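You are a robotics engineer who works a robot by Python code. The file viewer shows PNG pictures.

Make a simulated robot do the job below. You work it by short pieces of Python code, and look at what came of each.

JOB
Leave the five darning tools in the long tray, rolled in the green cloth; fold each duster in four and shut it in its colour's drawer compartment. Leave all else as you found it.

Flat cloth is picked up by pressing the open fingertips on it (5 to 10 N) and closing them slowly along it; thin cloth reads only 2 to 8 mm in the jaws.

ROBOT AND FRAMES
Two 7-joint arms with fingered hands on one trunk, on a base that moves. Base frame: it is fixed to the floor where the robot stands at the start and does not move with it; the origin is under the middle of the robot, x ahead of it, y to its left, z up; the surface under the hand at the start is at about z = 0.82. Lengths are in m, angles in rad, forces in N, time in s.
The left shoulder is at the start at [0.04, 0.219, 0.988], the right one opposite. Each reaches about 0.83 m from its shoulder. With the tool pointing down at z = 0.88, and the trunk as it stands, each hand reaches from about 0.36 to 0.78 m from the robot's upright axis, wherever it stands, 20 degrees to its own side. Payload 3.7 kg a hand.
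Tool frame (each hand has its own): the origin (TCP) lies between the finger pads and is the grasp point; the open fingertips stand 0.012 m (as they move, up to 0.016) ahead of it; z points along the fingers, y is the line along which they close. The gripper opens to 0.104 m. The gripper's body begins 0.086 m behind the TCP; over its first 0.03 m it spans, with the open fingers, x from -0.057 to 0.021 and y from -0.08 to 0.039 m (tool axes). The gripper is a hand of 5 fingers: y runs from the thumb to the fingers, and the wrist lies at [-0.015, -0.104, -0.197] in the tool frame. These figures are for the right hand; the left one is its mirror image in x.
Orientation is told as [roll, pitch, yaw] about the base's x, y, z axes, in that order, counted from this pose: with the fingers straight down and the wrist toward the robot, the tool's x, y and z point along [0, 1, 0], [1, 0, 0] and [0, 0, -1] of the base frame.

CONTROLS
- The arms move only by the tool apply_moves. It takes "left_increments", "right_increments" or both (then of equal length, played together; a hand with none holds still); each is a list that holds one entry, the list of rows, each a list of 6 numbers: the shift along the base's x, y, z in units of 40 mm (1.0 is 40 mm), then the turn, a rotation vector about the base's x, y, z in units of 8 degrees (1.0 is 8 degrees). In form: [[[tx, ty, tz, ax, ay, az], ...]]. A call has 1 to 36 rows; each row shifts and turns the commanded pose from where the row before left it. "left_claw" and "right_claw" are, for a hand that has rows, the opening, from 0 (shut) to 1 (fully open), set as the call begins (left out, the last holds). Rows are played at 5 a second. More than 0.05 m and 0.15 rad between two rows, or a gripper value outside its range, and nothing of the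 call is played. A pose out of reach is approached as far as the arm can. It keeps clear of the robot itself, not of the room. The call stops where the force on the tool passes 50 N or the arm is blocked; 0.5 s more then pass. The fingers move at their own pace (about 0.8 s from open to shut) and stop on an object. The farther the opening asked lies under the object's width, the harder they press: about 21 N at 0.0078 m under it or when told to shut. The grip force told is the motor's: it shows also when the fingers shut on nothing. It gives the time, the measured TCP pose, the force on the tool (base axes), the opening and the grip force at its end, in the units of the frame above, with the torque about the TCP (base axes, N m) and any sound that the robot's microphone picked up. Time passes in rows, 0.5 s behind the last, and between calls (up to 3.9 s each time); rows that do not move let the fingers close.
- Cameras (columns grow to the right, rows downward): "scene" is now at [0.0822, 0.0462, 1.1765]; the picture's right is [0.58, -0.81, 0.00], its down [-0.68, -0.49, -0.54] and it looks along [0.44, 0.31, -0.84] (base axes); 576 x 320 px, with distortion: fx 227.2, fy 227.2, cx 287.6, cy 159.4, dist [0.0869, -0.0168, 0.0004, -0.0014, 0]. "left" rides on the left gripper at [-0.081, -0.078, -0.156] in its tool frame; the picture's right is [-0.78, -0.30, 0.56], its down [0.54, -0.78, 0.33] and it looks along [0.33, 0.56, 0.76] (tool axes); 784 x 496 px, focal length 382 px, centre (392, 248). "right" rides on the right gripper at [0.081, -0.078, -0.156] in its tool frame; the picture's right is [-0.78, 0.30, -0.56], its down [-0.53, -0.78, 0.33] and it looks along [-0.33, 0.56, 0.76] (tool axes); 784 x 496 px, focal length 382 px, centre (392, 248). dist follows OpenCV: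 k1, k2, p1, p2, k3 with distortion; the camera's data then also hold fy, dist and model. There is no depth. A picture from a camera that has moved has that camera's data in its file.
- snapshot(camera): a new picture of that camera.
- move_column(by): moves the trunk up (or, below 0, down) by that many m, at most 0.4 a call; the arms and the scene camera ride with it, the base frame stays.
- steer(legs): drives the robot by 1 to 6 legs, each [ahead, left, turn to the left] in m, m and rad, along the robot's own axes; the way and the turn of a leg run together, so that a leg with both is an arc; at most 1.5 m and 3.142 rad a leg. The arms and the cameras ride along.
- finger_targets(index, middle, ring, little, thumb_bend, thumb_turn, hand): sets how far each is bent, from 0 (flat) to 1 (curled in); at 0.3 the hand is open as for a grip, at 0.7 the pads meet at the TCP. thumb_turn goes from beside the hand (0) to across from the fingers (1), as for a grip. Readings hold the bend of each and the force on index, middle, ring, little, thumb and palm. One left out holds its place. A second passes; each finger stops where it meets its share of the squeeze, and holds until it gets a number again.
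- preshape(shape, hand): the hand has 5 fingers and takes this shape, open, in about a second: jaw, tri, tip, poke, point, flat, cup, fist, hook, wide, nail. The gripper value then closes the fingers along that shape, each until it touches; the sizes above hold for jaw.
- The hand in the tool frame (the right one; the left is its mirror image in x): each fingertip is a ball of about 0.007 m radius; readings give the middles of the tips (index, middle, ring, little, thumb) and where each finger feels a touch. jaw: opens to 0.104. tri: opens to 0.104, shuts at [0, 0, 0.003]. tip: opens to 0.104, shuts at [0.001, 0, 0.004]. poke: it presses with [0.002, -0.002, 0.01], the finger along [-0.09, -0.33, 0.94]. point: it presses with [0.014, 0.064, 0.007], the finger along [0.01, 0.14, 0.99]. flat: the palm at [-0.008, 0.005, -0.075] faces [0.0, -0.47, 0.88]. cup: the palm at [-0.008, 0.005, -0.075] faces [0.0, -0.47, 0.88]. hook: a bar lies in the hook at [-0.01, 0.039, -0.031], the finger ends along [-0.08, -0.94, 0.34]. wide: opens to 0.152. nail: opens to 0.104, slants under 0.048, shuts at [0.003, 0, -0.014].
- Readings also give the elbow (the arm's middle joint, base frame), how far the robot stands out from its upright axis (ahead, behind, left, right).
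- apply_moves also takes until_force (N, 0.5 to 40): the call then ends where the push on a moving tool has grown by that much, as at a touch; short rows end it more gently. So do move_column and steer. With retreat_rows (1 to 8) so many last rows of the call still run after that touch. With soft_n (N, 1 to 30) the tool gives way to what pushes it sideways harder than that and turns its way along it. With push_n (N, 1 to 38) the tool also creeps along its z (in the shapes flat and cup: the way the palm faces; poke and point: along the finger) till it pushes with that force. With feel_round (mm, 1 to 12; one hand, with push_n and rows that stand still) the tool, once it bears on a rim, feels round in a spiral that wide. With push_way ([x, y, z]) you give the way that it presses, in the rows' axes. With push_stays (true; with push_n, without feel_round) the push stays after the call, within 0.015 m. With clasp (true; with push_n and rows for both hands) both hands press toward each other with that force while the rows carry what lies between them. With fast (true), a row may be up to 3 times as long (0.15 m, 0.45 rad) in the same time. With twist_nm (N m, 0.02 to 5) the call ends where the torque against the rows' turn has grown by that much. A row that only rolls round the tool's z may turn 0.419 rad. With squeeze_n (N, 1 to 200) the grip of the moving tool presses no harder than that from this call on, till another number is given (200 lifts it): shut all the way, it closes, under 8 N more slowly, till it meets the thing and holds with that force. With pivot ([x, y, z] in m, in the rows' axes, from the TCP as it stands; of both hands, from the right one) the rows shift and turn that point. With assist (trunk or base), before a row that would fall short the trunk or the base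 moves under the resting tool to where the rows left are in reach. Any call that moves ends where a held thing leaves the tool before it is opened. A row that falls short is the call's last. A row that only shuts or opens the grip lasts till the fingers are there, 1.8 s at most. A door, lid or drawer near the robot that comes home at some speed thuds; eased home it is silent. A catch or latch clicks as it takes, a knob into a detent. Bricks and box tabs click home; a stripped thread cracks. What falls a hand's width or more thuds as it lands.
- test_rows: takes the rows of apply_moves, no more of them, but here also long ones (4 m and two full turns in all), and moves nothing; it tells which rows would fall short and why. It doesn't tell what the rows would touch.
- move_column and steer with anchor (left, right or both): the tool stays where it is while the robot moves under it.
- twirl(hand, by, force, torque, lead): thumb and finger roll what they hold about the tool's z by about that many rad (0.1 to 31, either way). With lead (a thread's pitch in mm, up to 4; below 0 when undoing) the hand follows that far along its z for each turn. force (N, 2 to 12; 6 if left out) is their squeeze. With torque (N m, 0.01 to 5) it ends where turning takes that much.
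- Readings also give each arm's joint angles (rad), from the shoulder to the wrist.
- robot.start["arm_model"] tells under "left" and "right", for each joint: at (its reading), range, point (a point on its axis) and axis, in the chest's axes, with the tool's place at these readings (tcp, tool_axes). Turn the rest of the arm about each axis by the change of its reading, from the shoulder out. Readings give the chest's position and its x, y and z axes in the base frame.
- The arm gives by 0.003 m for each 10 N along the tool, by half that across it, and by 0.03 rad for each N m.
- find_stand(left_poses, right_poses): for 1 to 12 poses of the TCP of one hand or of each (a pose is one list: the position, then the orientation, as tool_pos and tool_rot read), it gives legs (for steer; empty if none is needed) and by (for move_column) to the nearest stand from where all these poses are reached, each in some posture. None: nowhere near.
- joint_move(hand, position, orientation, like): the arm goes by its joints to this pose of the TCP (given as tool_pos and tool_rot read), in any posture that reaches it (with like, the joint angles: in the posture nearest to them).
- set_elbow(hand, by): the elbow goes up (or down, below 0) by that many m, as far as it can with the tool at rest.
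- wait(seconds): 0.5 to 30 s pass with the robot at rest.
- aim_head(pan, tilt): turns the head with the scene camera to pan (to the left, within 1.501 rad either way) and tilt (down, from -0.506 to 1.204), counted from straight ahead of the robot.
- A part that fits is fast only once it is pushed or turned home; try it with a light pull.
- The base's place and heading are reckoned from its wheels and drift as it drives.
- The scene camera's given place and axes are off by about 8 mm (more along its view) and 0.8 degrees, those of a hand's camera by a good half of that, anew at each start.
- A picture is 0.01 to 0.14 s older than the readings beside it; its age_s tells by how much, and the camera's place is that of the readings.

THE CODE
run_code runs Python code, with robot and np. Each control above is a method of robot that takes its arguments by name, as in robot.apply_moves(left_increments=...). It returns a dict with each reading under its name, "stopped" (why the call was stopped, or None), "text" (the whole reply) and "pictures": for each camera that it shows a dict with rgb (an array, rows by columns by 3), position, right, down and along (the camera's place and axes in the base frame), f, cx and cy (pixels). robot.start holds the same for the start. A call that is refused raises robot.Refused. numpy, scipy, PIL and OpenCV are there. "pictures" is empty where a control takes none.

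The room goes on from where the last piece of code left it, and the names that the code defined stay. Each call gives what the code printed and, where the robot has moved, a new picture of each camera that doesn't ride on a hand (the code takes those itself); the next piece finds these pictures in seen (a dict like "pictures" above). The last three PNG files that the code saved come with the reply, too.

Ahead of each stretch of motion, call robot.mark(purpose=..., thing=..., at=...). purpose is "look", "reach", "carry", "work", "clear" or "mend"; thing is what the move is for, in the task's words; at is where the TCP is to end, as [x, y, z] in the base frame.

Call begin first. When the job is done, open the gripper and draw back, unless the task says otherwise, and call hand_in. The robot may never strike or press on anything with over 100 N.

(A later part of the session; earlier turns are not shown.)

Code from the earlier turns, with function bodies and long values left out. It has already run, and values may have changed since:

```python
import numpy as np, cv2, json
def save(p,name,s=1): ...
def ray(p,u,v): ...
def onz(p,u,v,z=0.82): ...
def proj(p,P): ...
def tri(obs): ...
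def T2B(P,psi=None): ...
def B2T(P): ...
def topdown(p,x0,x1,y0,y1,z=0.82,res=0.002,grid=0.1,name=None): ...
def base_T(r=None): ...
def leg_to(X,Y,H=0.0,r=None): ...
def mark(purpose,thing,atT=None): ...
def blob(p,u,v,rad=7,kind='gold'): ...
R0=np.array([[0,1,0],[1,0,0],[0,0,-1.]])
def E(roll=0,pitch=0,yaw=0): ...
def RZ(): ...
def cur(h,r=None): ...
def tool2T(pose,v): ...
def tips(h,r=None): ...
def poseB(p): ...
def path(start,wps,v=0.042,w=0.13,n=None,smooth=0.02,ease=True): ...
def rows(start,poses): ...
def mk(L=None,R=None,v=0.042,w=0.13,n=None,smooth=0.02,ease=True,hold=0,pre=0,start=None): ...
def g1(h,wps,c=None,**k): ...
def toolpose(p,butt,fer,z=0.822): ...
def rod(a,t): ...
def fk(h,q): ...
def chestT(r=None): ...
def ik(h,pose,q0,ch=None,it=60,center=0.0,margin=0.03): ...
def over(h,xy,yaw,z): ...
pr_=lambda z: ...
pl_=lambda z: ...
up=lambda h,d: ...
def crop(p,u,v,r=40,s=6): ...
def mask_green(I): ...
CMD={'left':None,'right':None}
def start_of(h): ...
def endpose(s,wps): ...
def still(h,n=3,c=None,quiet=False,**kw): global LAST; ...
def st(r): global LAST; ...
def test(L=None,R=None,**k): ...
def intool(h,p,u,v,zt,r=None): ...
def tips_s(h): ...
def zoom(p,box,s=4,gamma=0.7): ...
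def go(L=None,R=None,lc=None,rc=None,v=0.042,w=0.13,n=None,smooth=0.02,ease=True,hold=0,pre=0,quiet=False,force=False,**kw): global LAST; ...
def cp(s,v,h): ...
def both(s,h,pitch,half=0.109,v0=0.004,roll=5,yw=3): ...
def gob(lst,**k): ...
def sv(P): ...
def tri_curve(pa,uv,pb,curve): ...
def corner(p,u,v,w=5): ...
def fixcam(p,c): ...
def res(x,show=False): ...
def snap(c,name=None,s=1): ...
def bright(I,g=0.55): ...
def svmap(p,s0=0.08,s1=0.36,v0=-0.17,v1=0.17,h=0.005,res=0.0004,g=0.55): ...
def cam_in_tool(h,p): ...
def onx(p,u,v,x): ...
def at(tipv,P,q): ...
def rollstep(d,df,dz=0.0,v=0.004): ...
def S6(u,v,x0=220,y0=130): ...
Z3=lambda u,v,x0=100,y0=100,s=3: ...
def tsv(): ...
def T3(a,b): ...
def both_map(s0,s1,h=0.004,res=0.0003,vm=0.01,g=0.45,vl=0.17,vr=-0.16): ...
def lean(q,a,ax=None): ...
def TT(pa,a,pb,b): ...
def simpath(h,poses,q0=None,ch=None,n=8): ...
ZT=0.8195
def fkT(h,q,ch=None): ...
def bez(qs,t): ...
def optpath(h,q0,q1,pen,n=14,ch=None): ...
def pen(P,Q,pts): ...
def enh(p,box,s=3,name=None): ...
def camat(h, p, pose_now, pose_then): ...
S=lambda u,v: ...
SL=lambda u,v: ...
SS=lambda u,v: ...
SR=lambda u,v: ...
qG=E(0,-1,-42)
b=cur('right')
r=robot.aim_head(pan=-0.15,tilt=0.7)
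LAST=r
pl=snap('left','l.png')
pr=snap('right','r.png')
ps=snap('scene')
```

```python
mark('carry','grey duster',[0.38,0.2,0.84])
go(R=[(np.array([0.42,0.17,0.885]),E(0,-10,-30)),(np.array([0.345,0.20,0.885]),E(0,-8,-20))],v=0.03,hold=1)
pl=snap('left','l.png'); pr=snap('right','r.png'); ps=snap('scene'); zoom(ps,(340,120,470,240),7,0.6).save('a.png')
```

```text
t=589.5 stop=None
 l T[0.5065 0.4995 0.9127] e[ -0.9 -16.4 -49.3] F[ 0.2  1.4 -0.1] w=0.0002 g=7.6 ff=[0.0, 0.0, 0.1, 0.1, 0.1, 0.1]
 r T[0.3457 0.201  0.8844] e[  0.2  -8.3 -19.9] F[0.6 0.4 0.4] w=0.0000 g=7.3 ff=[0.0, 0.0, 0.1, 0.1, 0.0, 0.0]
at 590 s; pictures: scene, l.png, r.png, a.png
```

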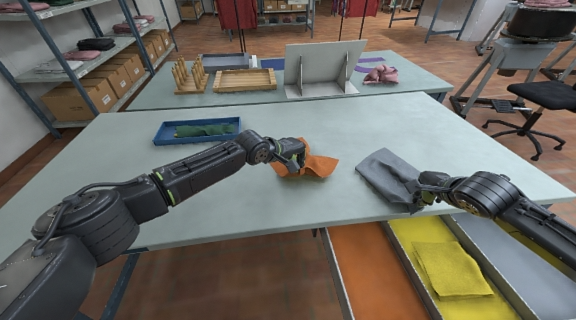

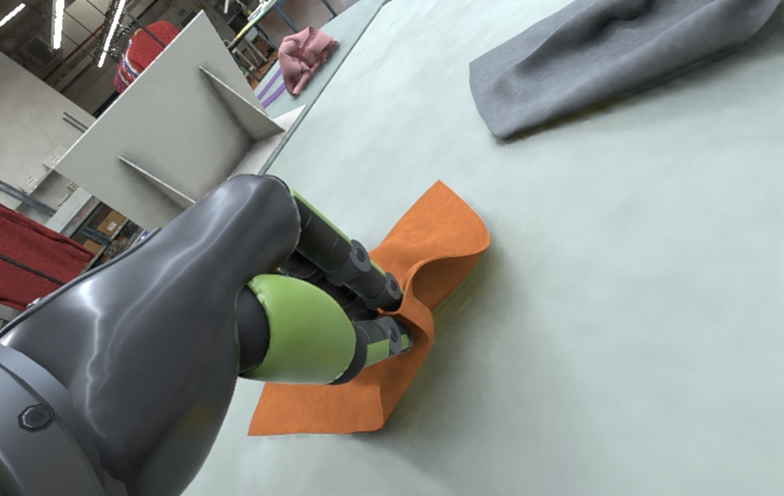

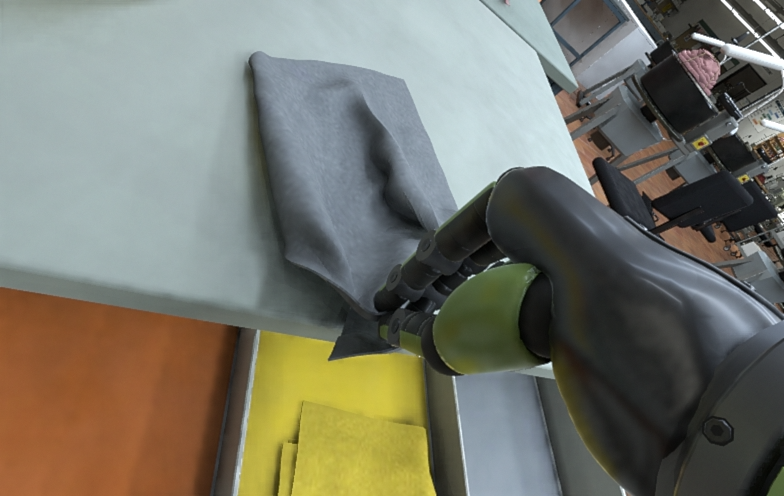

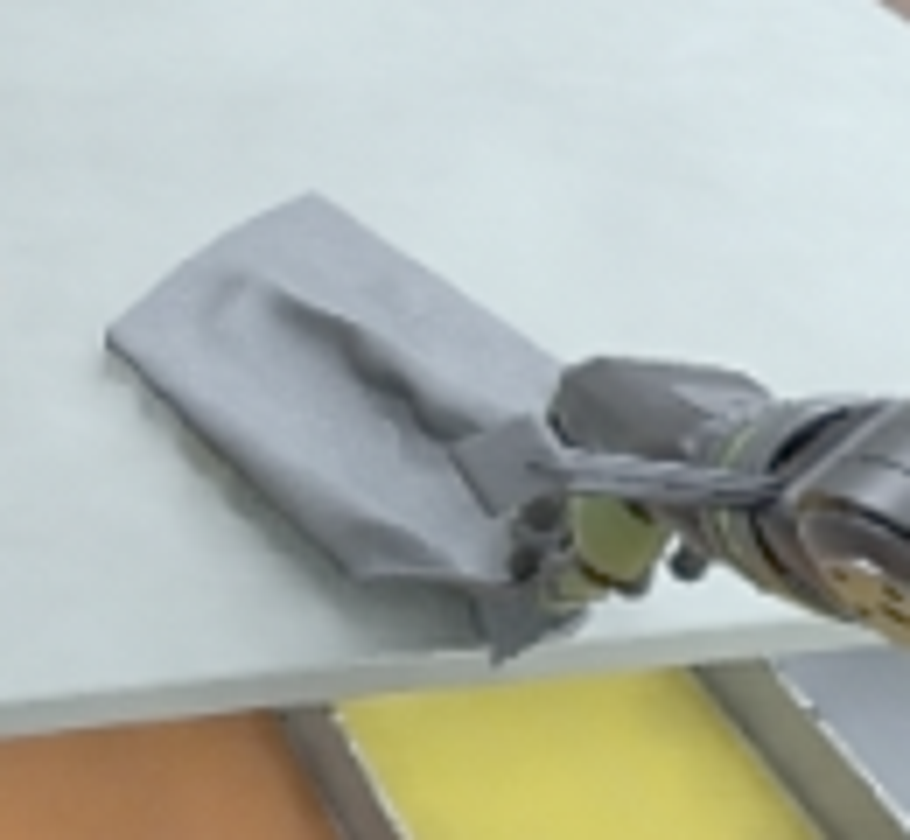

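```python
S=lambda u,v:(340+u/7-0.43,120+v/7-0.43)
print('G1',TT(pr,(329,360),ps,S(495,664)))
print('flap left',TT(pr,(348,310),ps,S(470,592)))
print('flap right',TT(pr,(400,350),ps,S(583,620)))
print('near-left fold',TT(pr,(286,259),ps,S(355,578)))
print('far-left',TT(pr,(250,58),pl,(500,139)),'far-right',TT(pr,(404,80),pl,(470,63)))
for uv in[(0,268),(150,295),(300,322)]: print('edge',np.round(B2T(onz(pr,*uv,0.8195)),3))
zoom(pr,(260,220,460,380),5,0.55).save('a.png'); print(np.round(B2T(pr['position']),3))
```

```text
G1 (array([0.3191, 0.2391, 0.8811]), np.float64(0.0024))
flap left (array([0.3319, 0.2478, 0.9077]), np.float64(0.0046))
flap right (array([0.3182, 0.2179, 0.9054]), np.float64(0.0002))
near-left fold (array([0.386 , 0.2467, 0.845 ]), np.float64(0.0043))
far-left (array([0.5628, 0.2802, 0.8237]), np.float64(0.001)) far-right (array([0.668 , 0.1136, 0.8193]), np.float64(0.0001))
edge [0.359 0.357 0.82 ]
edge [0.358 0.303 0.82 ]
edge [0.357 0.224 0.82 ]
[0.276 0.314 1.026]
at 590 s; pictures: a.png
```

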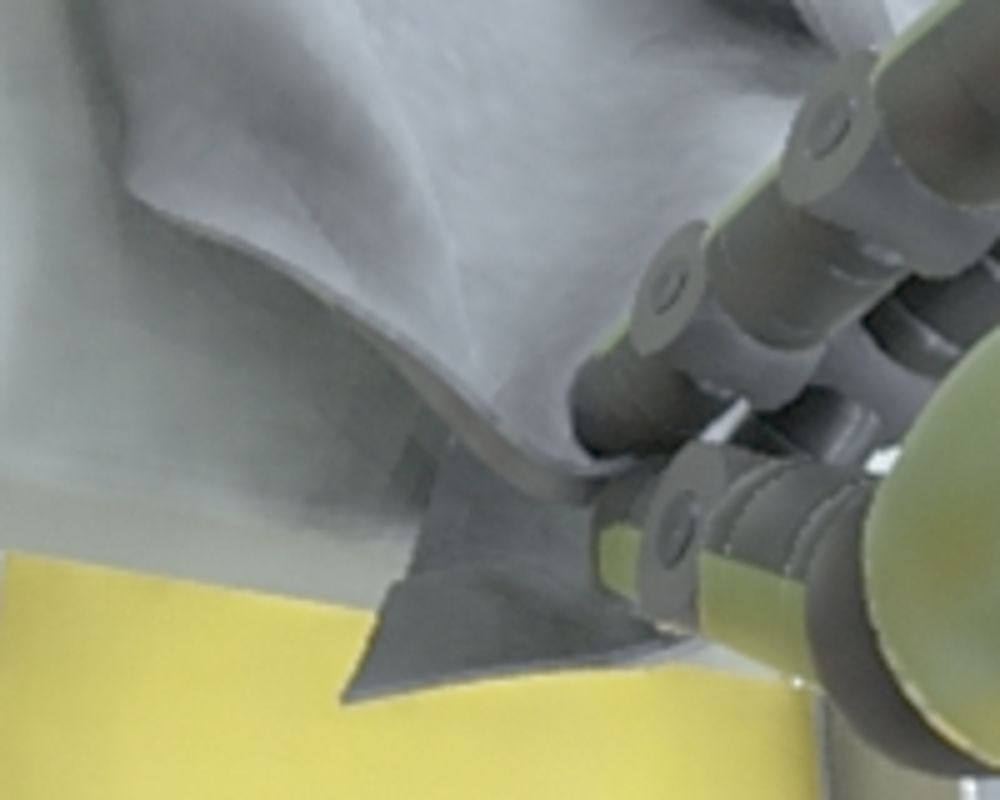

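```python
pr0=pr
go(R=[(np.array([0.362,0.198,0.848]),E(0,-8,-20))],v=0.015,hold=1)
pr=snap('right','r.png')
print(np.round(B2T(onz(pr0,329,360,0.84)),3))
```

```text
t=591.1 stop=None
 l T[0.5063 0.4994 0.9129] e[ -0.7 -16.4 -49.3] F[ 0.2 -0.4 -0.7] w=0.0002 g=7.2 ff=[0.0, 0.0, 0.0, 0.0, 0.0, 0.1]
 r T[0.362  0.1984 0.8479] e[  0.2  -8.1 -20. ] F[-0.2  0.2 -0.1] w=0.0000 g=7.8 ff=[0.0, 0.0, 0.0, 0.0, 0.0, 0.0]
[0.33  0.215 0.84 ]
at 591 s; pictures: scene, r.png
```

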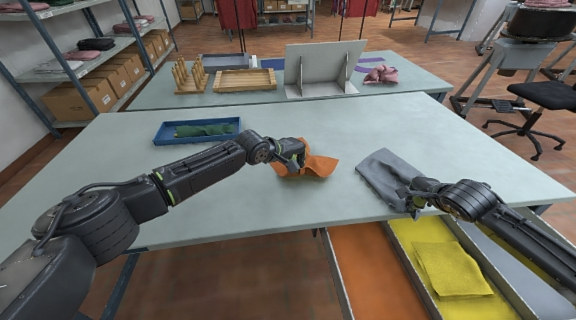

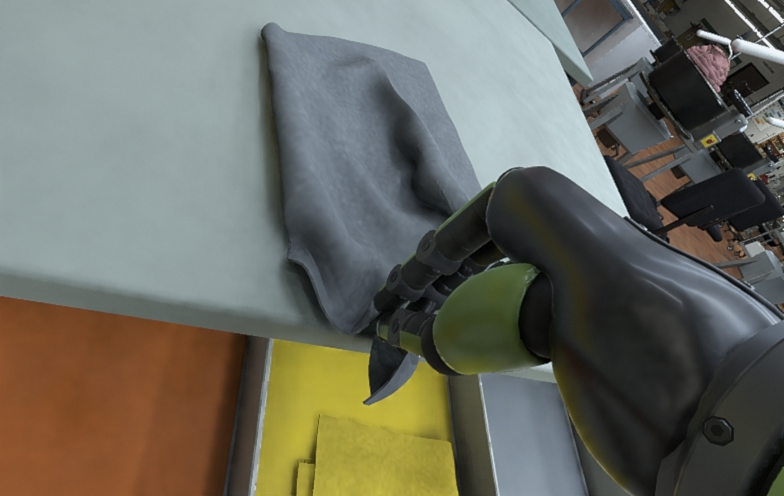

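```python
Lw=[(np.array([0.49,0.56,1.03]),E(0,-20,-35)),(np.array([0.46,0.68,1.165]),E(0,-28,-12))]
Rw=[(np.array([0.345,0.205,0.89]),E(0,-10,-20)),(np.array([0.36,0.30,0.95]),E(25,-5,-20)),(np.array([0.40,0.44,0.95]),E(65,0,-15))]
simpath('left',Lw+[(np.array([0.36,0.76,1.10]),E(-20,-25,0)),(np.array([0.33,0.76,1.06]),E(-20,-25,0))]); simpath('right',Rw+[(np.array([0.45,0.62,0.90]),E(70,0,-10)),(np.array([0.36,0.48,1.10]),E(20,-25,0)),(np.array([0.33,0.48,1.06]),E(20,-25,0))])
print(robot.test_rows(**mk(Lw,Rw,0.035,0.13,None,0.02,True,0,0))['text'])
```

```text
[0.49 0.56 1.03] [ 1.44  0.32 -1.36  1.52  0.84 -0.91  0.72] 0.0 elbow [0.23 0.93 1.13]
[0.46  0.68  1.165] [ 1.63  0.57 -1.23  1.89  0.73 -1.35  1.08] 0.0 elbow [0.2  1.   1.19]
[0.36 0.76 1.1 ] [ 1.39  1.05 -1.15  2.37  0.73 -1.2   1.43] 0.0 elbow [0.1  1.11 1.15]
[0.33 0.76 1.06] [ 1.27  1.11 -1.2   2.48  0.57 -1.19  1.53] 0.007 elbow [0.08 1.12 1.13]
[0.345 0.205 0.89 ] [-0.03  1.13 -0.05  2.08  0.52 -1.17  0.91] 0.0 elbow [-0.06  0.12  1.03]
[0.36 0.3  0.95] [ 0.11  1.06  0.    2.13  0.87 -1.15  1.01] 0.0 elbow [-0.03  0.13  1.02]
[0.4  0.44 0.95] [ 0.15  0.68 -0.11  1.96  1.12 -0.77  0.93] 0.0 elbow [-0.01  0.21  0.93]
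[0.45 0.62 0.9 ] [ 0.36  0.26 -0.42  1.65  0.84 -0.63  0.91] 0.0 elbow [0.05 0.33 0.89]
[0.36 0.48 1.1 ] [ 0.8   0.71 -0.4   2.37  0.67 -1.54  0.98] 0.0 elbow [0.12 0.21 1.01]
[0.33 0.48 1.06] [ 0.68  0.86 -0.49  2.48  0.59 -1.41  1.12] 0.0079 elbow [0.08 0.17 1.01]
every row is in reach
left fingertips at the last pose, as now bent (base frame): [[0.152, 0.804, 1.162], [0.146, 0.821, 1.161], [0.139, 0.837, 1.165], [0.132, 0.85, 1.177], [0.14, 0.809, 1.158]]
right fingertips at the last pose, as now bent (base frame): [[0.191, 0.571, 0.954], [0.191, 0.563, 0.939], [0.19, 0.553, 0.925], [0.195, 0.536, 0.916], [0.181, 0.566, 0.948]]
at 591 s; pictures: scene
```

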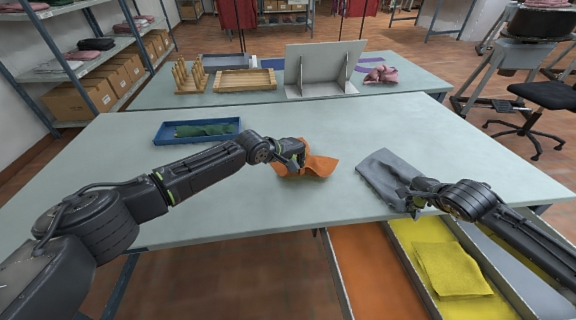

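```python
mark('clear','grey duster',Rw[0][0])
go(R=[(np.array([0.358,0.20,0.895]),E(0,-10,-20))],rc=0.3,pre=2,v=0.02,quiet=True)
prg=snap('right','a.png')
mark('work','orange duster',Lw[-1][0])
Rw=[(np.array([0.36,0.28,0.95]),E(25,-5,-20)),(np.array([0.38,0.40,0.96]),E(62,0,-15))]
go(L=Lw,R=Rw,rc=0.55,v=0.032,hold=2)
pl=snap('left','l.png'); pr=snap('right','r.png'); ps=snap('scene')
```

```text
t=597.1 stop=None
 l T[0.4606 0.6825 1.1663] e[  0.2 -28.  -12.3] F[ 0.1  0.  -0. ] w=0.0002 g=7.3 ff=[0.1, 0.0, 0.0, 0.0, 0.0, 0.0]
 r T[0.3807 0.3997 0.9603] e[ 62.   -0.1 -15.4] F[ 0.2  0.  -0. ] w=0.0555 g=0.1 ff=[0.0, 0.0, 0.0, 0.0, 0.0, 0.0]
at 598 s; pictures: scene, a.png, l.png, r.png
```

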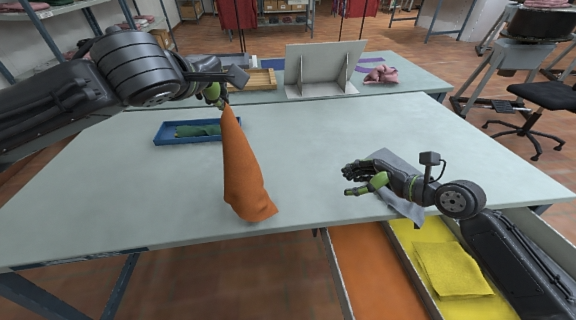

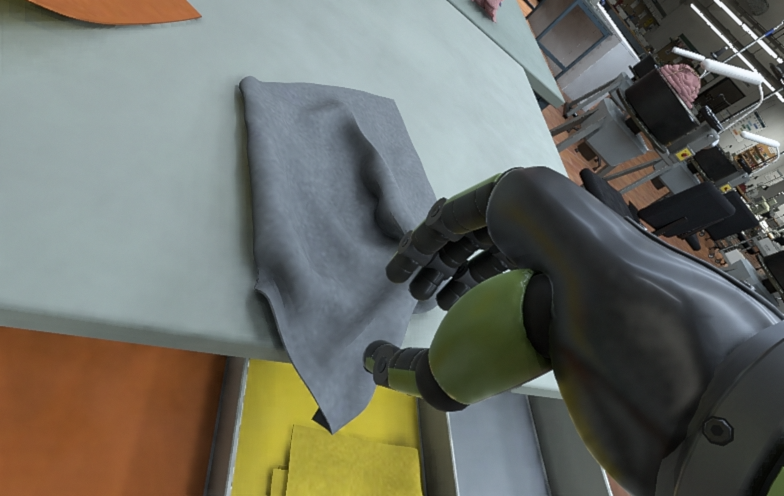

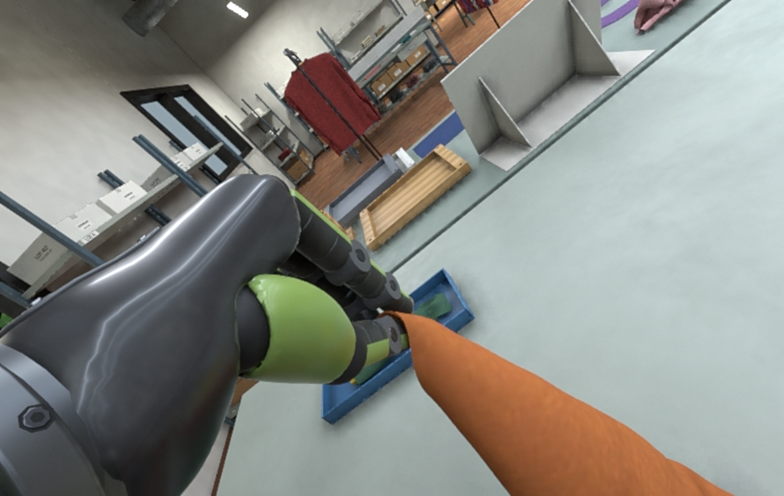

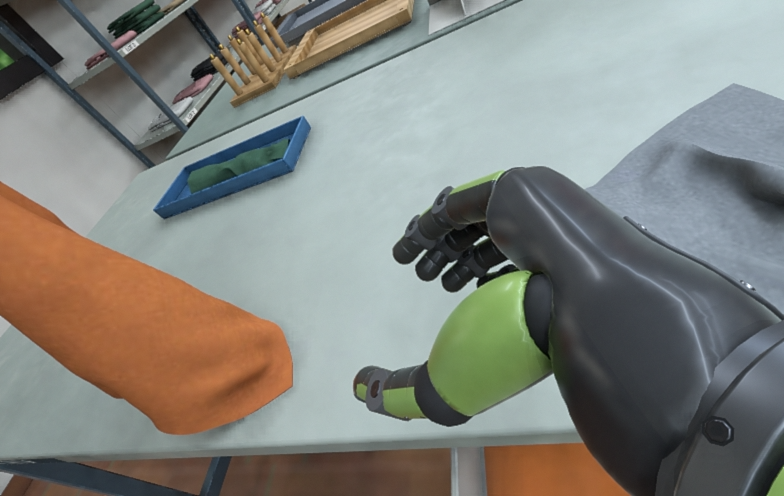

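```python
Lw=[(np.array([0.47,0.665,1.21]),E(0,-28,-88))]
simpath('left',Lw)
go(L=Lw,w=0.11,hold=3)
pl=snap('left','l.png'); pr=snap('right','r.png'); ps=snap('scene'); zoom(ps,(190,60,330,240),5,0.8).save('a.png')
```

```text
[0.47  0.665 1.21 ] [ 1.63  0.32 -0.93  0.81  2.11 -1.45 -0.93] 0.0 elbow [0.23 0.93 1.2 ]
t=605.7 stop=None
 l T[0.4723 0.666  1.2119] e[ -0.2 -27.8 -87.8] F[ 0.3  0.4 -0.1] w=0.0002 g=7.9 ff=[0.1, 0.1, 0.0, 0.0, 0.0, 0.0]
 r T[0.3807 0.3996 0.9602] e[ 62.   -0.1 -15.4] F[0.2 0.  0.1] w=0.0555 g=0.0 ff=[0.1, 0.0, 0.1, 0.0, 0.1, 0.1]
at 607 s; pictures: scene, l.png, r.png, a.png
```

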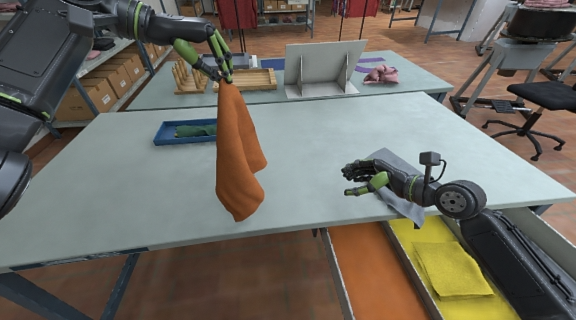

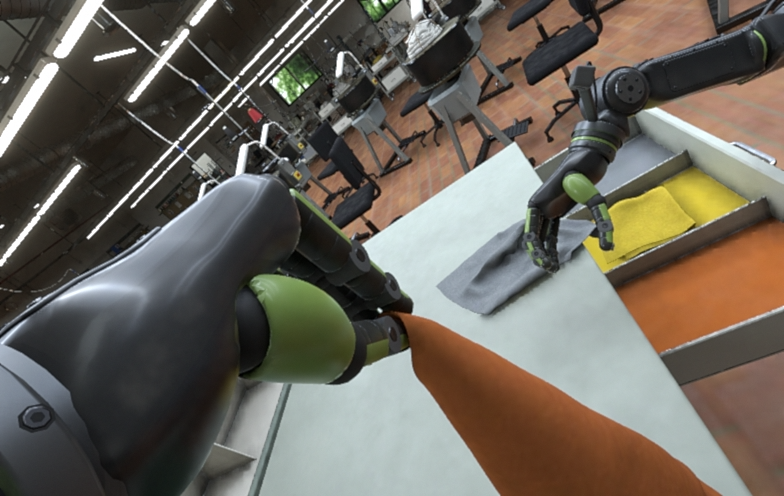

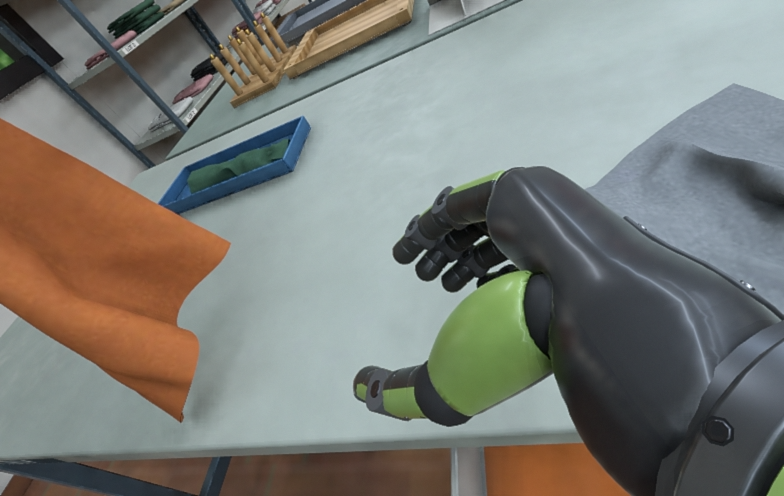

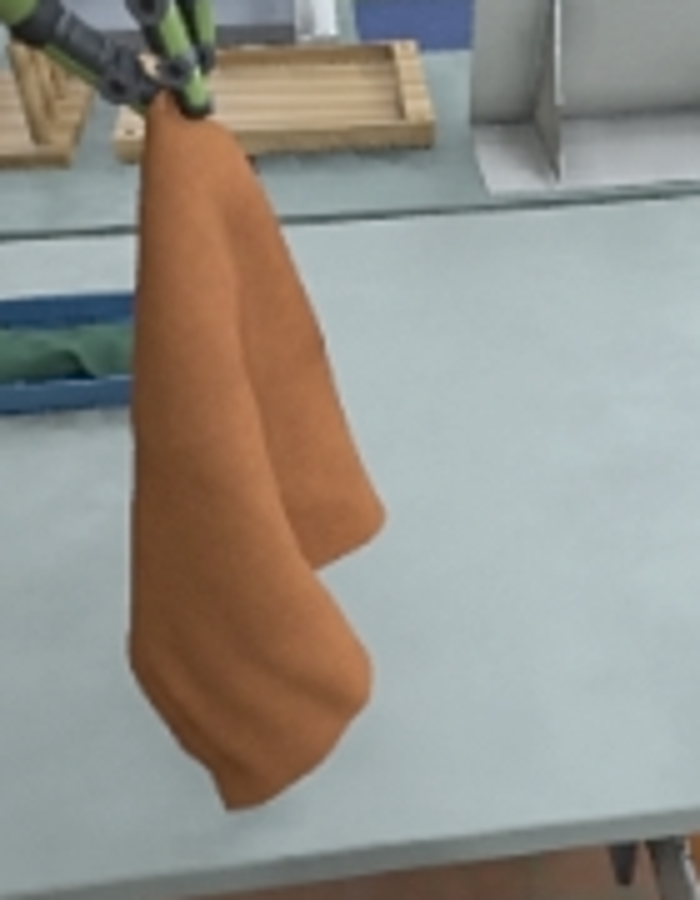

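```python
S=lambda u,v:(190+u/5-0.4,60+v/5-0.4)
A=cur('left')[0]
for n,a,b in[('tip',(230,243),(386,518)),('bulge',(198,338),(372,680)),('C',(182,421),(230,810)),('valley',(178,322),(318,570))]:
    P,e=TT(pr,a,ps,S(*b)); print(n,P,e,round(np.linalg.norm(P-A),3))
zoom(pr,(0,100,260,440),3,0.9).save('a.png')
ps2=snap('scene'); pr2=snap('right'); print(np.abs(pr2['rgb'].astype(int)-pr['rgb']).mean())
enh(ps,(205,70,280,230),6,'b.png')
```

```text
tip [0.5186 0.599  0.9328] 0.0 0.291
bulge [0.4257 0.6165 0.9058] 0.0068 0.314
C [0.3953 0.7009 0.8326] 0.0024 0.389
valley [0.4559 0.639  0.9328] 0.0161 0.281
8.846787051514154
at 607 s; pictures: a.png, b.png
```

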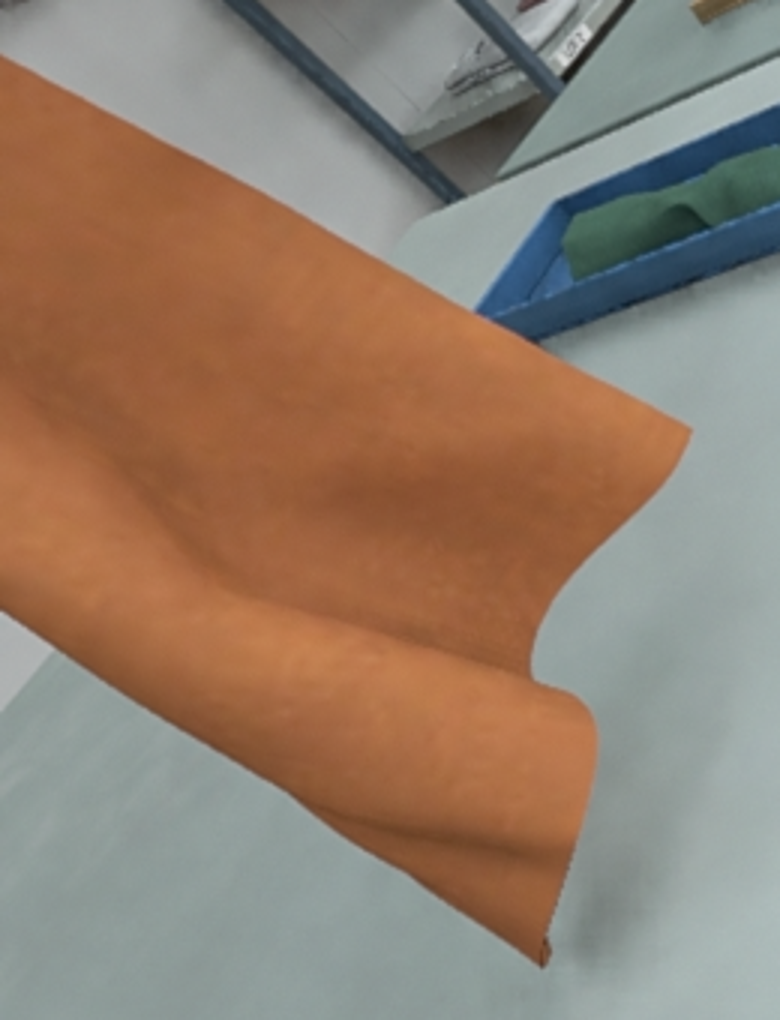

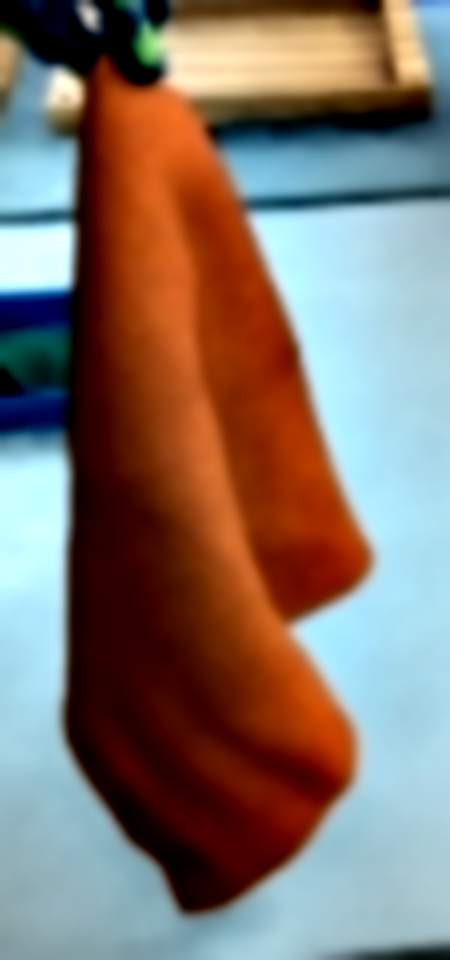

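```python
Lw=[(np.array([0.40,0.67,1.215]),E(0,-22,-135))]
Rw=[(np.array([0.42,0.45,0.945]),E(68,0,-10))]
simpath('left',Lw)
mark('reach','orange duster',[0.42,0.58,0.94])
go(L=Lw,R=Rw,w=0.09,hold=3)
pl=snap('left','l.png'); pr=snap('right','r.png'); ps=snap('scene'); zoom(ps,(170,60,330,260),5,0.8).save('a.png')
```

```text
[0.4   0.67  1.215] [ 1.87 -0.06 -1.03  0.07  2.23 -1.98 -1.59] 0.106 elbow [0.23 0.81 1.27]
Traceback (most recent call last):
  File "code228", line 5, in <module>
    go(L=Lw,R=Rw,w=0.09,hold=3)
    ~~^^^^^^^^^^^^^^^^^^^^^^^^^
  File "code34", line 10, in go
    if 'fall short' in t: raise RuntimeError('\n'.join(l for l in t.split('\n') if 'fingertips' not in l))
                          ^^^^^^^^^^^^^^^^^^^^^^^^^^^^^^^^^^^^^^^^^^^^^^^^^^^^^^^^^^^^^^^^^^^^^^^^^^^^^^^^
RuntimeError: left hand would fall short: row 7, 8, 10, 11 (row 7: the arm is stretched; short by 0.004 m and 0.07 rad; no clear posture reaches the last pose from here; it does with the base 0.1 m ahead and 0.0 to the left; it does with the tool turned by [0.227, -0.454, 0.14] rad about the base axes; with assist the robot looks for a place from which the rows are in reach)
at 607 s; pictures: scene
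```

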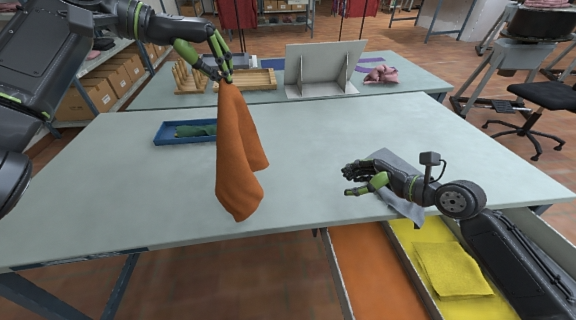

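```python
pr=snap('right'); ps=snap('scene')
zoom(pr,(0,100,280,440),3,0.9).save('a.png'); zoom(ps,(200,70,290,230),6,0.8).save('b.png')
for P in([0.33,0.67,1.215],[0.30,0.70,1.2],[0.36,0.70,1.2]):
  for pit in(0,-20):
    q,e,pts=ik('left',(np.array(P),E(0,pit,-130)),LAST['left_joint angles'],it=80); print(P,pit,np.round(q,2),round(e,3))
```

```text
[0.33, 0.67, 1.215] 0 [ 1.92  0.29 -1.33  1.04  2.38 -1.86 -1.19] 0.0
[0.33, 0.67, 1.215] -20 [ 1.7   0.3  -1.03  0.96  2.41 -1.9  -1.13] 0.0
[0.3, 0.7, 1.2] 0 [ 1.88  0.45 -1.3   1.29  2.4  -1.81 -1.12] 0.0
[0.3, 0.7, 1.2] -20 [ 1.61  0.44 -0.99  1.22  2.44 -1.85 -1.06] 0.0
[0.36, 0.7, 1.2] 0 [ 1.92  0.3  -1.41  0.92  2.38 -1.91 -1.34] 0.0
[0.36, 0.7, 1.2] -20 [ 1.74  0.29 -1.15  0.77  2.45 -1.98 -1.3 ] 0.005
at 607 s; pictures: a.png, b.png
```

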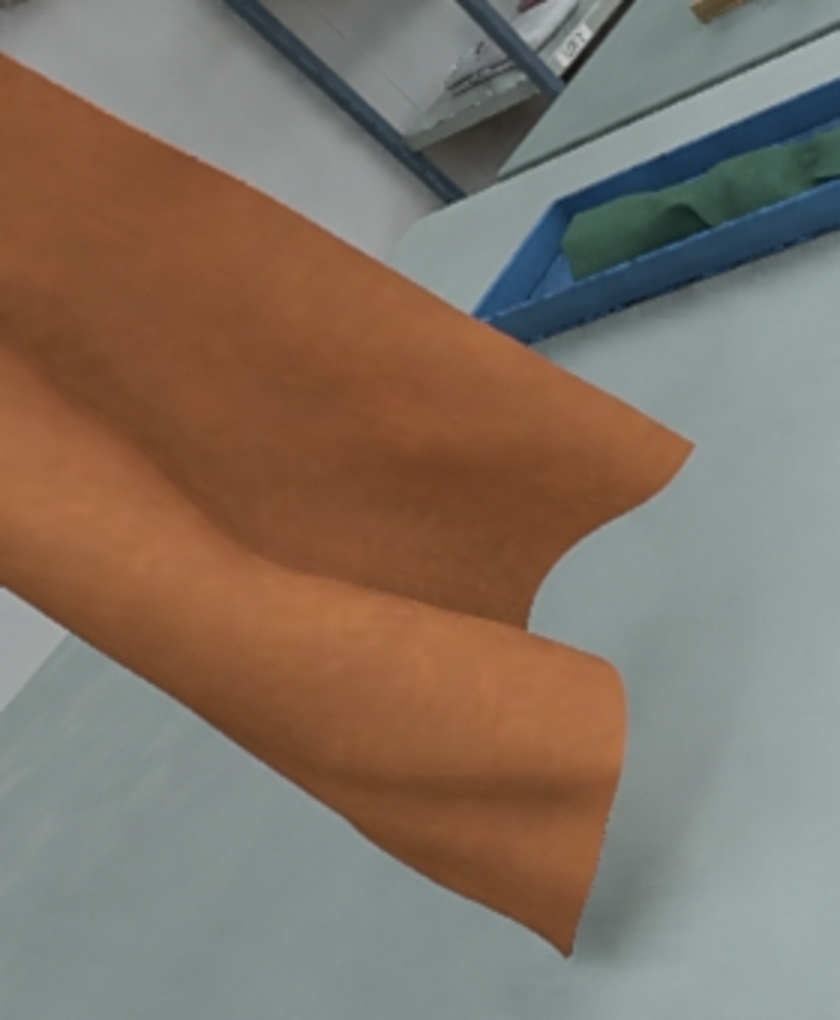

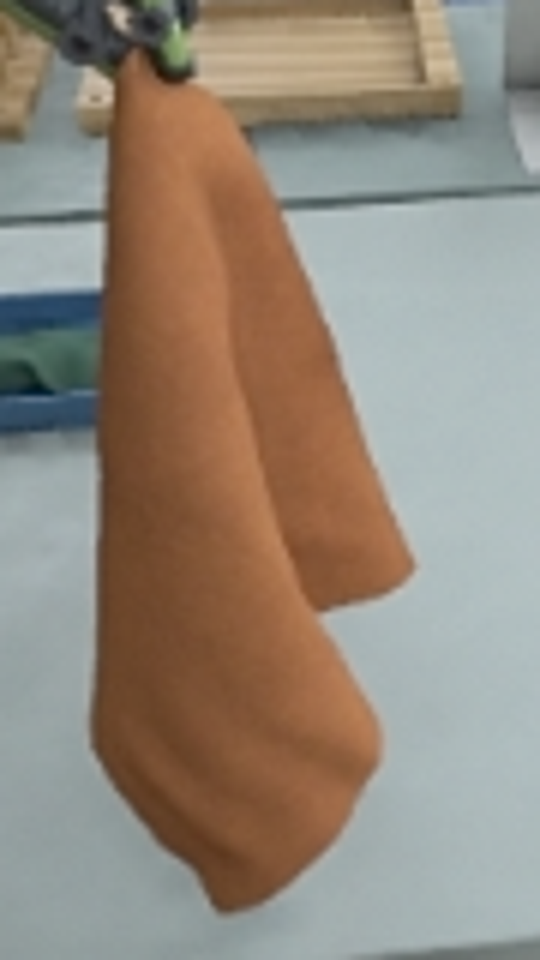

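```python
S=lambda u,v:(200+u/6-0.42,70+v/6-0.42); R_=lambda u,v:(u/3-0.33,100+v/3-0.33)
B,e=TT(pr,R_(695,445),ps,S(416,567)); print(B,e,np.linalg.norm(B-A))
c=[S(416,567),S(400,585),S(360,602),S(320,612)]
for uv in[(675,472),(650,500),(600,530),(560,560),(530,615)]: print('BC',uv,tri_curve(pr,R_(*uv),ps,c))
c=[S(416,567),S(380,480),S(335,350),S(280,210),S(230,105)]
for uv in[(620,400),(520,345),(350,245),(150,135)]: print('BA',uv,tri_curve(pr,R_(*uv),ps,c))
print('bulge',TT(pr,R_(622,680),ps,S(382,745)))
```

```text
[0.5108 0.5933 0.9337] 0.0011 0.2901080074294178
BC (675, 472) (array([0.5051, 0.6033, 0.9288]), 0.0)
BC (650, 500) (array([0.5053, 0.6221, 0.9207]), 0.0)
BC (600, 530) (array([0.4997, 0.6421, 0.9206]), 0.001)
BC (560, 560) (array([0.4837, 0.6413, 0.9309]), 0.0042)
BC (530, 615) (array([0.4664, 0.64  , 0.9374]), 0.0112)
BA (620, 400) (array([0.5079, 0.5985, 0.9588]), 0.0001)
BA (520, 345) (array([0.5048, 0.6053, 0.989 ]), 0.0002)
BA (350, 245) (array([0.5011, 0.6142, 1.0347]), 0.0001)
BA (150, 135) (array([0.4945, 0.6217, 1.0775]), 0.0001)
bulge (array([0.4392, 0.6181, 0.9004]), np.float64(0.0081))
at 607 s; pictures: none, as the robot has not moved
```

```python
pr0=pr
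qB=E(72,0,6)
mark('reach','orange duster',[0.507,0.61,0.942])
go(R=[(np.array([0.48,0.48,0.96]),E(68,0,-2)),(np.array([0.512,0.548,0.955]),qB)],rc=0.5,v=0.035,hold=1)
pr=snap('right','r.png'); ps=snap('scene')
```

```text
t=610.0 stop=None
 l T[0.4726 0.6664 1.2117] e[ -0.2 -28.  -87.8] F[-0.1 -0.1 -0.6] w=0.0002 g=7.7 ff=[0.0, 0.0, 0.0, 0.0, 0.0, 0.0]
 r T[0.5123 0.5484 0.9551] e[71.8  0.2  5.8] F[ 0.8  0.8 -0.1] w=0.0520 g=0.0 ff=[0.0, 0.1, 0.0, 0.0, 0.0, 0.0]
at 610 s; pictures: scene, r.png
```

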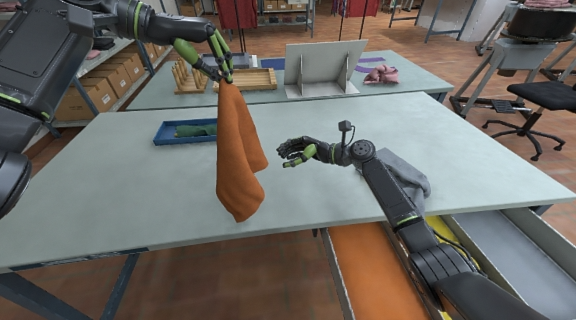

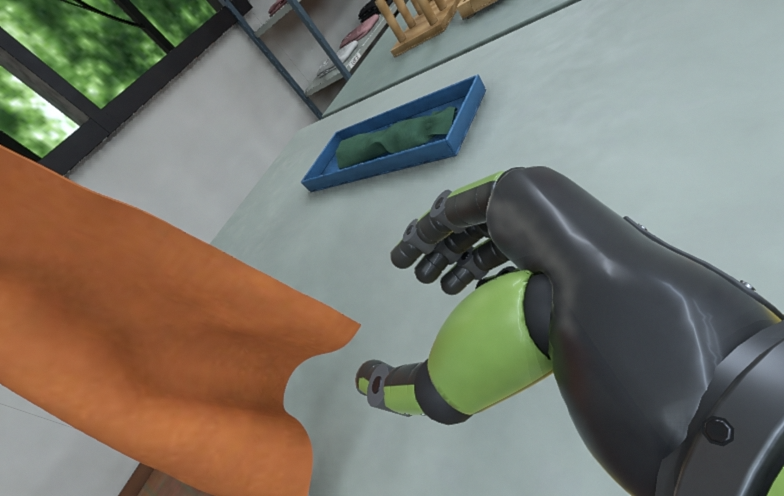

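```python
pr=snap('right'); ps=snap('scene')
zoom(pr,(240,260,420,440),5,0.9).save('a.png'); zoom(ps,(240,130,300,190),12,0.8).save('b.png')
def omask(p):
    a=p['rgb'].astype(int); return (a[...,0]>a[...,2]*1.6+10)&(a[...,0]>a[...,1]*1.3)
m=omask(pr); ys,xs=np.nonzero(m[280:380,250:400]); i=xs.argmax(); uvr=(xs[i]+250.5,ys[i]+280.); print(uvr)
print(TT(pr,uvr,pr0,R_(695,445)))
```

```text
(np.float64(359.5), np.float64(324.0))
(array([0.5172, 0.6019, 0.9279]), np.float64(0.0005))
at 610 s; pictures: a.png, b.png
```

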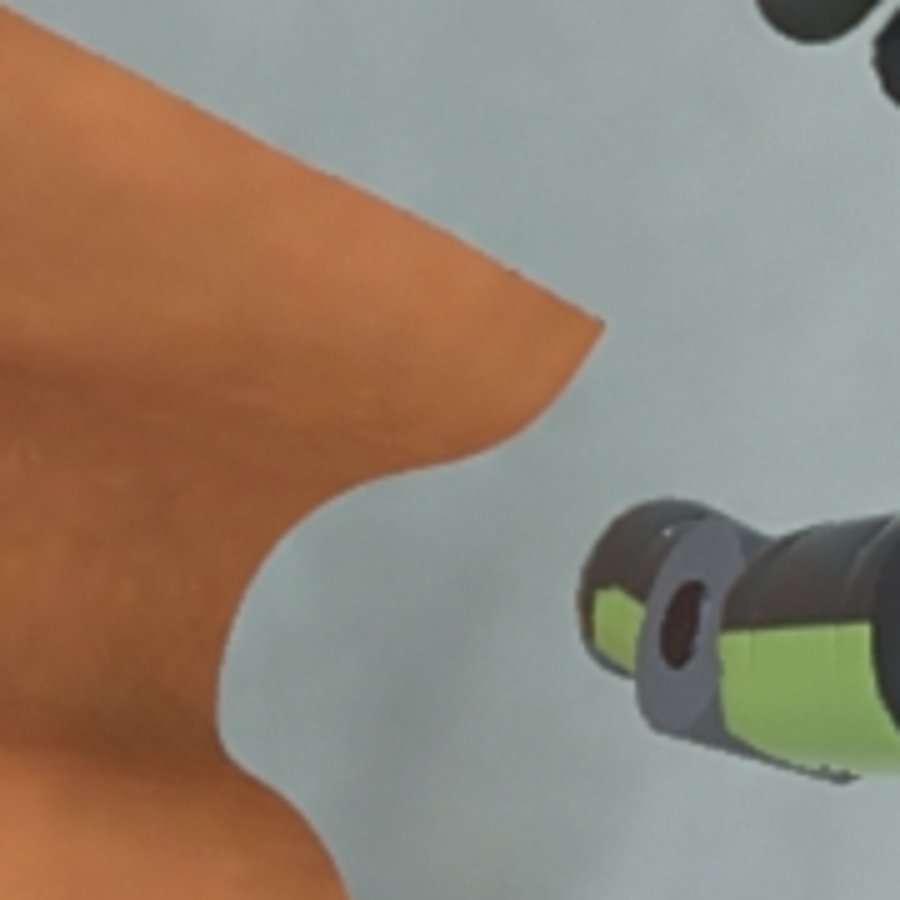

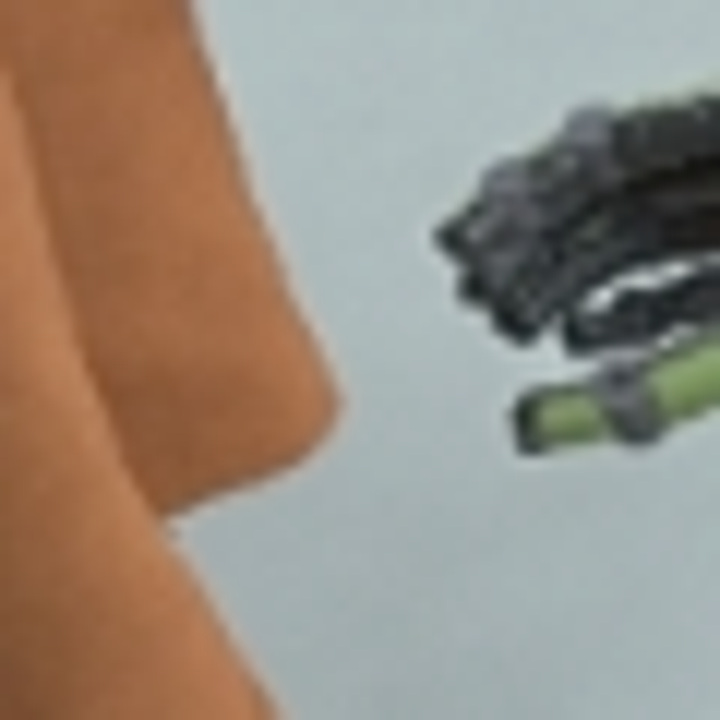

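```python
th=tips('right')[4]; uvt=proj(ps,T2B(th)[None])[0]; print('thumb proj',uvt)
B,e=TT(pr,uvr,ps,(240+343/12-0.46,130+400/12-0.46)); print(B,e)
CMD['right']=None
tgt=np.array([B[0]-0.004,B[1]+0.016,B[2]+0.012]); print(tgt)
go(R=[(tgt,qB)],v=0.016,hold=1)
pr=snap('right'); zoom(pr,(280,220,480,420),4,0.9).save('a.png')
```

```text
thumb proj [286.0138 165.0694]
[0.515  0.5954 0.9352] 0.0013
[0.511  0.6114 0.9472]
t=611.7 stop=None
 l T[0.4721 0.6665 1.2112] e[ -0.2 -28.  -87.8] F[-0.1  0.5  0.6] w=0.0002 g=7.0 ff=[0.0, 0.0, 0.0, 0.0, 0.1, 0.1]
 r T[0.5118 0.611  0.9464] e[72.3 -0.3  5.8] F[ 0.8 -0.2 -0.1] w=0.0520 g=0.0 ff=[0.1, 0.1, 0.0, 0.0, 0.0, 0.0]
at 612 s; pictures: scene, a.png
```

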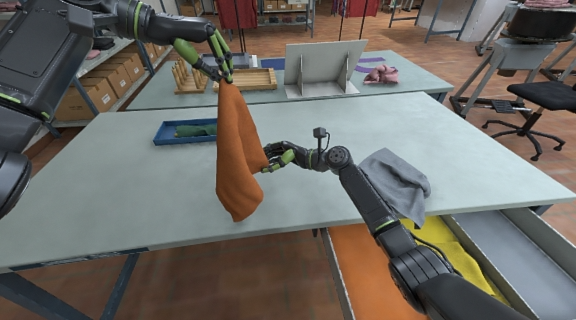

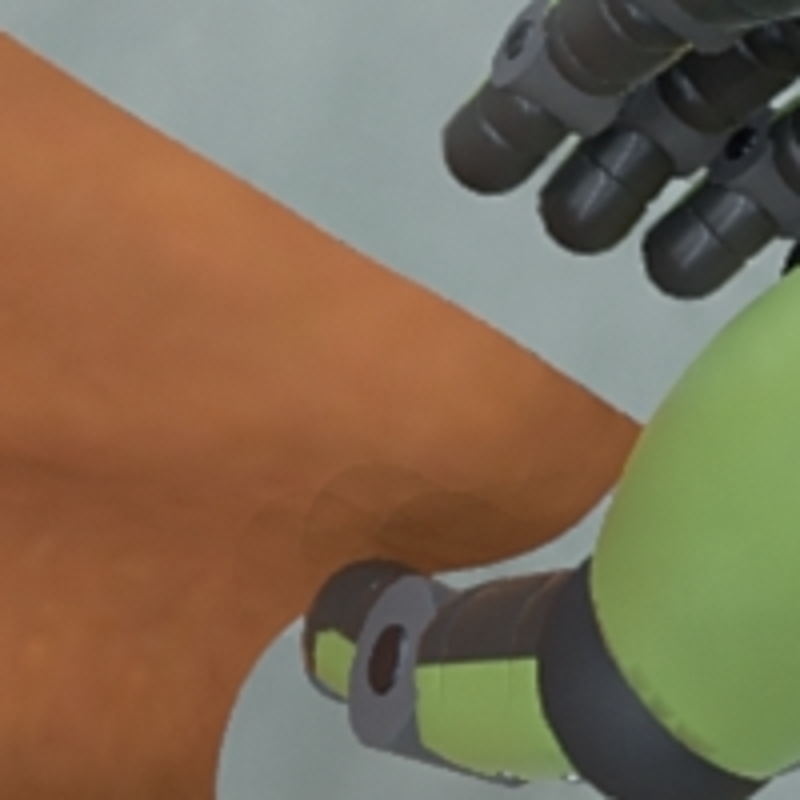

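```python
def intool(h,P): 
    p,q=cur(h); return np.round(q.inv().apply(np.array(P)-p)@R0,4)
for Bc in([0.515,0.5954,0.9352],[0.5172,0.6019,0.9279]):
    print((proj(pr,T2B(Bc)[None])[0]-[280,220])*4, intool('right',Bc))
# where the seen corner (about 670,445 in the zoom) would be for several planes y
p,q=cur('right'); o,d=ray(pr,280+670/4,220+445/4); o=B2T(o); d=B2T(d)
for y in(-0.02,-0.01,0,0.01):
    n=q.apply(np.array([0,1,0.])@R0.T); t=(y-(o-p)@n)/(d@n); print(y,intool('right',o+t*d))
```

```text
[628.6143 401.3897] [-0.0155  0.0016 -0.0117]
[621.2582 412.4123] [-0.0206  0.0044 -0.0035]
-0.02 [ 0.003 -0.02  -0.046]
-0.01 [-0.0103 -0.01   -0.0284]
0 [-0.0237  0.     -0.0109]
0.01 [-0.037   0.01    0.0067]
at 612 s; pictures: none, as the robot has not moved
```

```python
p,q=cur('right'); CMD['right']=None
mark('work','orange duster',p)
go(R=[(p+[0,-0.002,-0.005],q)],rc=0,n=2,hold=5,squeeze_n=7.6)
pr=snap('right'); zoom(pr,(280,220,480,420),4,0.9).save('a.png')
qL=E(-12,-15,0); qR=E(15,-15,0)
Lw=[(np.array([0.46,0.72,1.185]),E(-5,-22,-45)),(np.array([0.44,0.745,1.13]),qL)]
Rw=[(np.array([0.48,0.52,1.04]),E(45,-8,3)),(np.array([0.44,0.495,1.13]),qR)]
simpath('left',Lw); simpath('right',Rw)
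a=mk(Lw,Rw,0.03,0.12,None,0.02,True,0,0); print(robot.test_rows(**a)['text'])
dl=np.cumsum(np.array(a['left_increments'][0])[:,:3],0)*0.04+T2B(cur('left')[0]); dr=np.cumsum(np.array(a['right_increments'][0])[:,:3],0)*0.04+T2B(cur('right')[0])
print(np.round(np.linalg.norm(dl-dr,axis=1),3))
```

```text
t=613.6 stop=None
 l T[0.4722 0.6666 1.2111] e[ -0.2 -28.  -87.8] F[-0.2  0.2 -0.3] w=0.0002 g=7.2 ff=[0.0, 0.0, 0.0, 0.1, 0.1, 0.1]
 r T[0.512  0.6087 0.942 ] e[72.3 -0.3  5.8] F[-0.2  0.   0.1] w=0.0002 g=0.1 ff=[0.0, 0.1, 0.0, 0.0, 0.0, 0.0]
[0.46  0.72  1.185] [ 1.58  0.71 -1.05  1.56  1.59 -1.06  0.08] 0.0 elbow [0.18 1.04 1.18]
[0.44  0.745 1.13 ] [ 1.62  0.76 -1.24  1.92  0.98 -1.35  1.2 ] 0.0 elbow [0.17 1.05 1.19]
[0.48 0.52 1.04] [ 0.83  0.55 -0.45  1.67  1.09 -1.12  0.73] 0.0 elbow [0.15 0.25 1.  ]
[0.44  0.495 1.13 ] [ 1.24  0.64 -0.72  1.94  0.84 -1.57  0.96] 0.0 elbow [0.18 0.23 1.1 ]
every row is in reach
left fingertips at the last pose, as now bent (base frame): [[0.106, 0.853, 1.127], [0.097, 0.868, 1.123], [0.089, 0.884, 1.124], [0.082, 0.9, 1.133], [0.093, 0.856, 1.124]]
right fingertips at the last pose, as now bent (base frame): [[0.201, 0.641, 1.129], [0.209, 0.625, 1.123], [0.214, 0.608, 1.123], [0.22, 0.592, 1.131], [0.193, 0.629, 1.124]]
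[0.275 0.265 0.254 0.247 0.243 0.243 0.245 0.244 0.24  0.237 0.237 0.239 0.243 0.248 0.25 ]
at 614 s; pictures: scene, a.png
```

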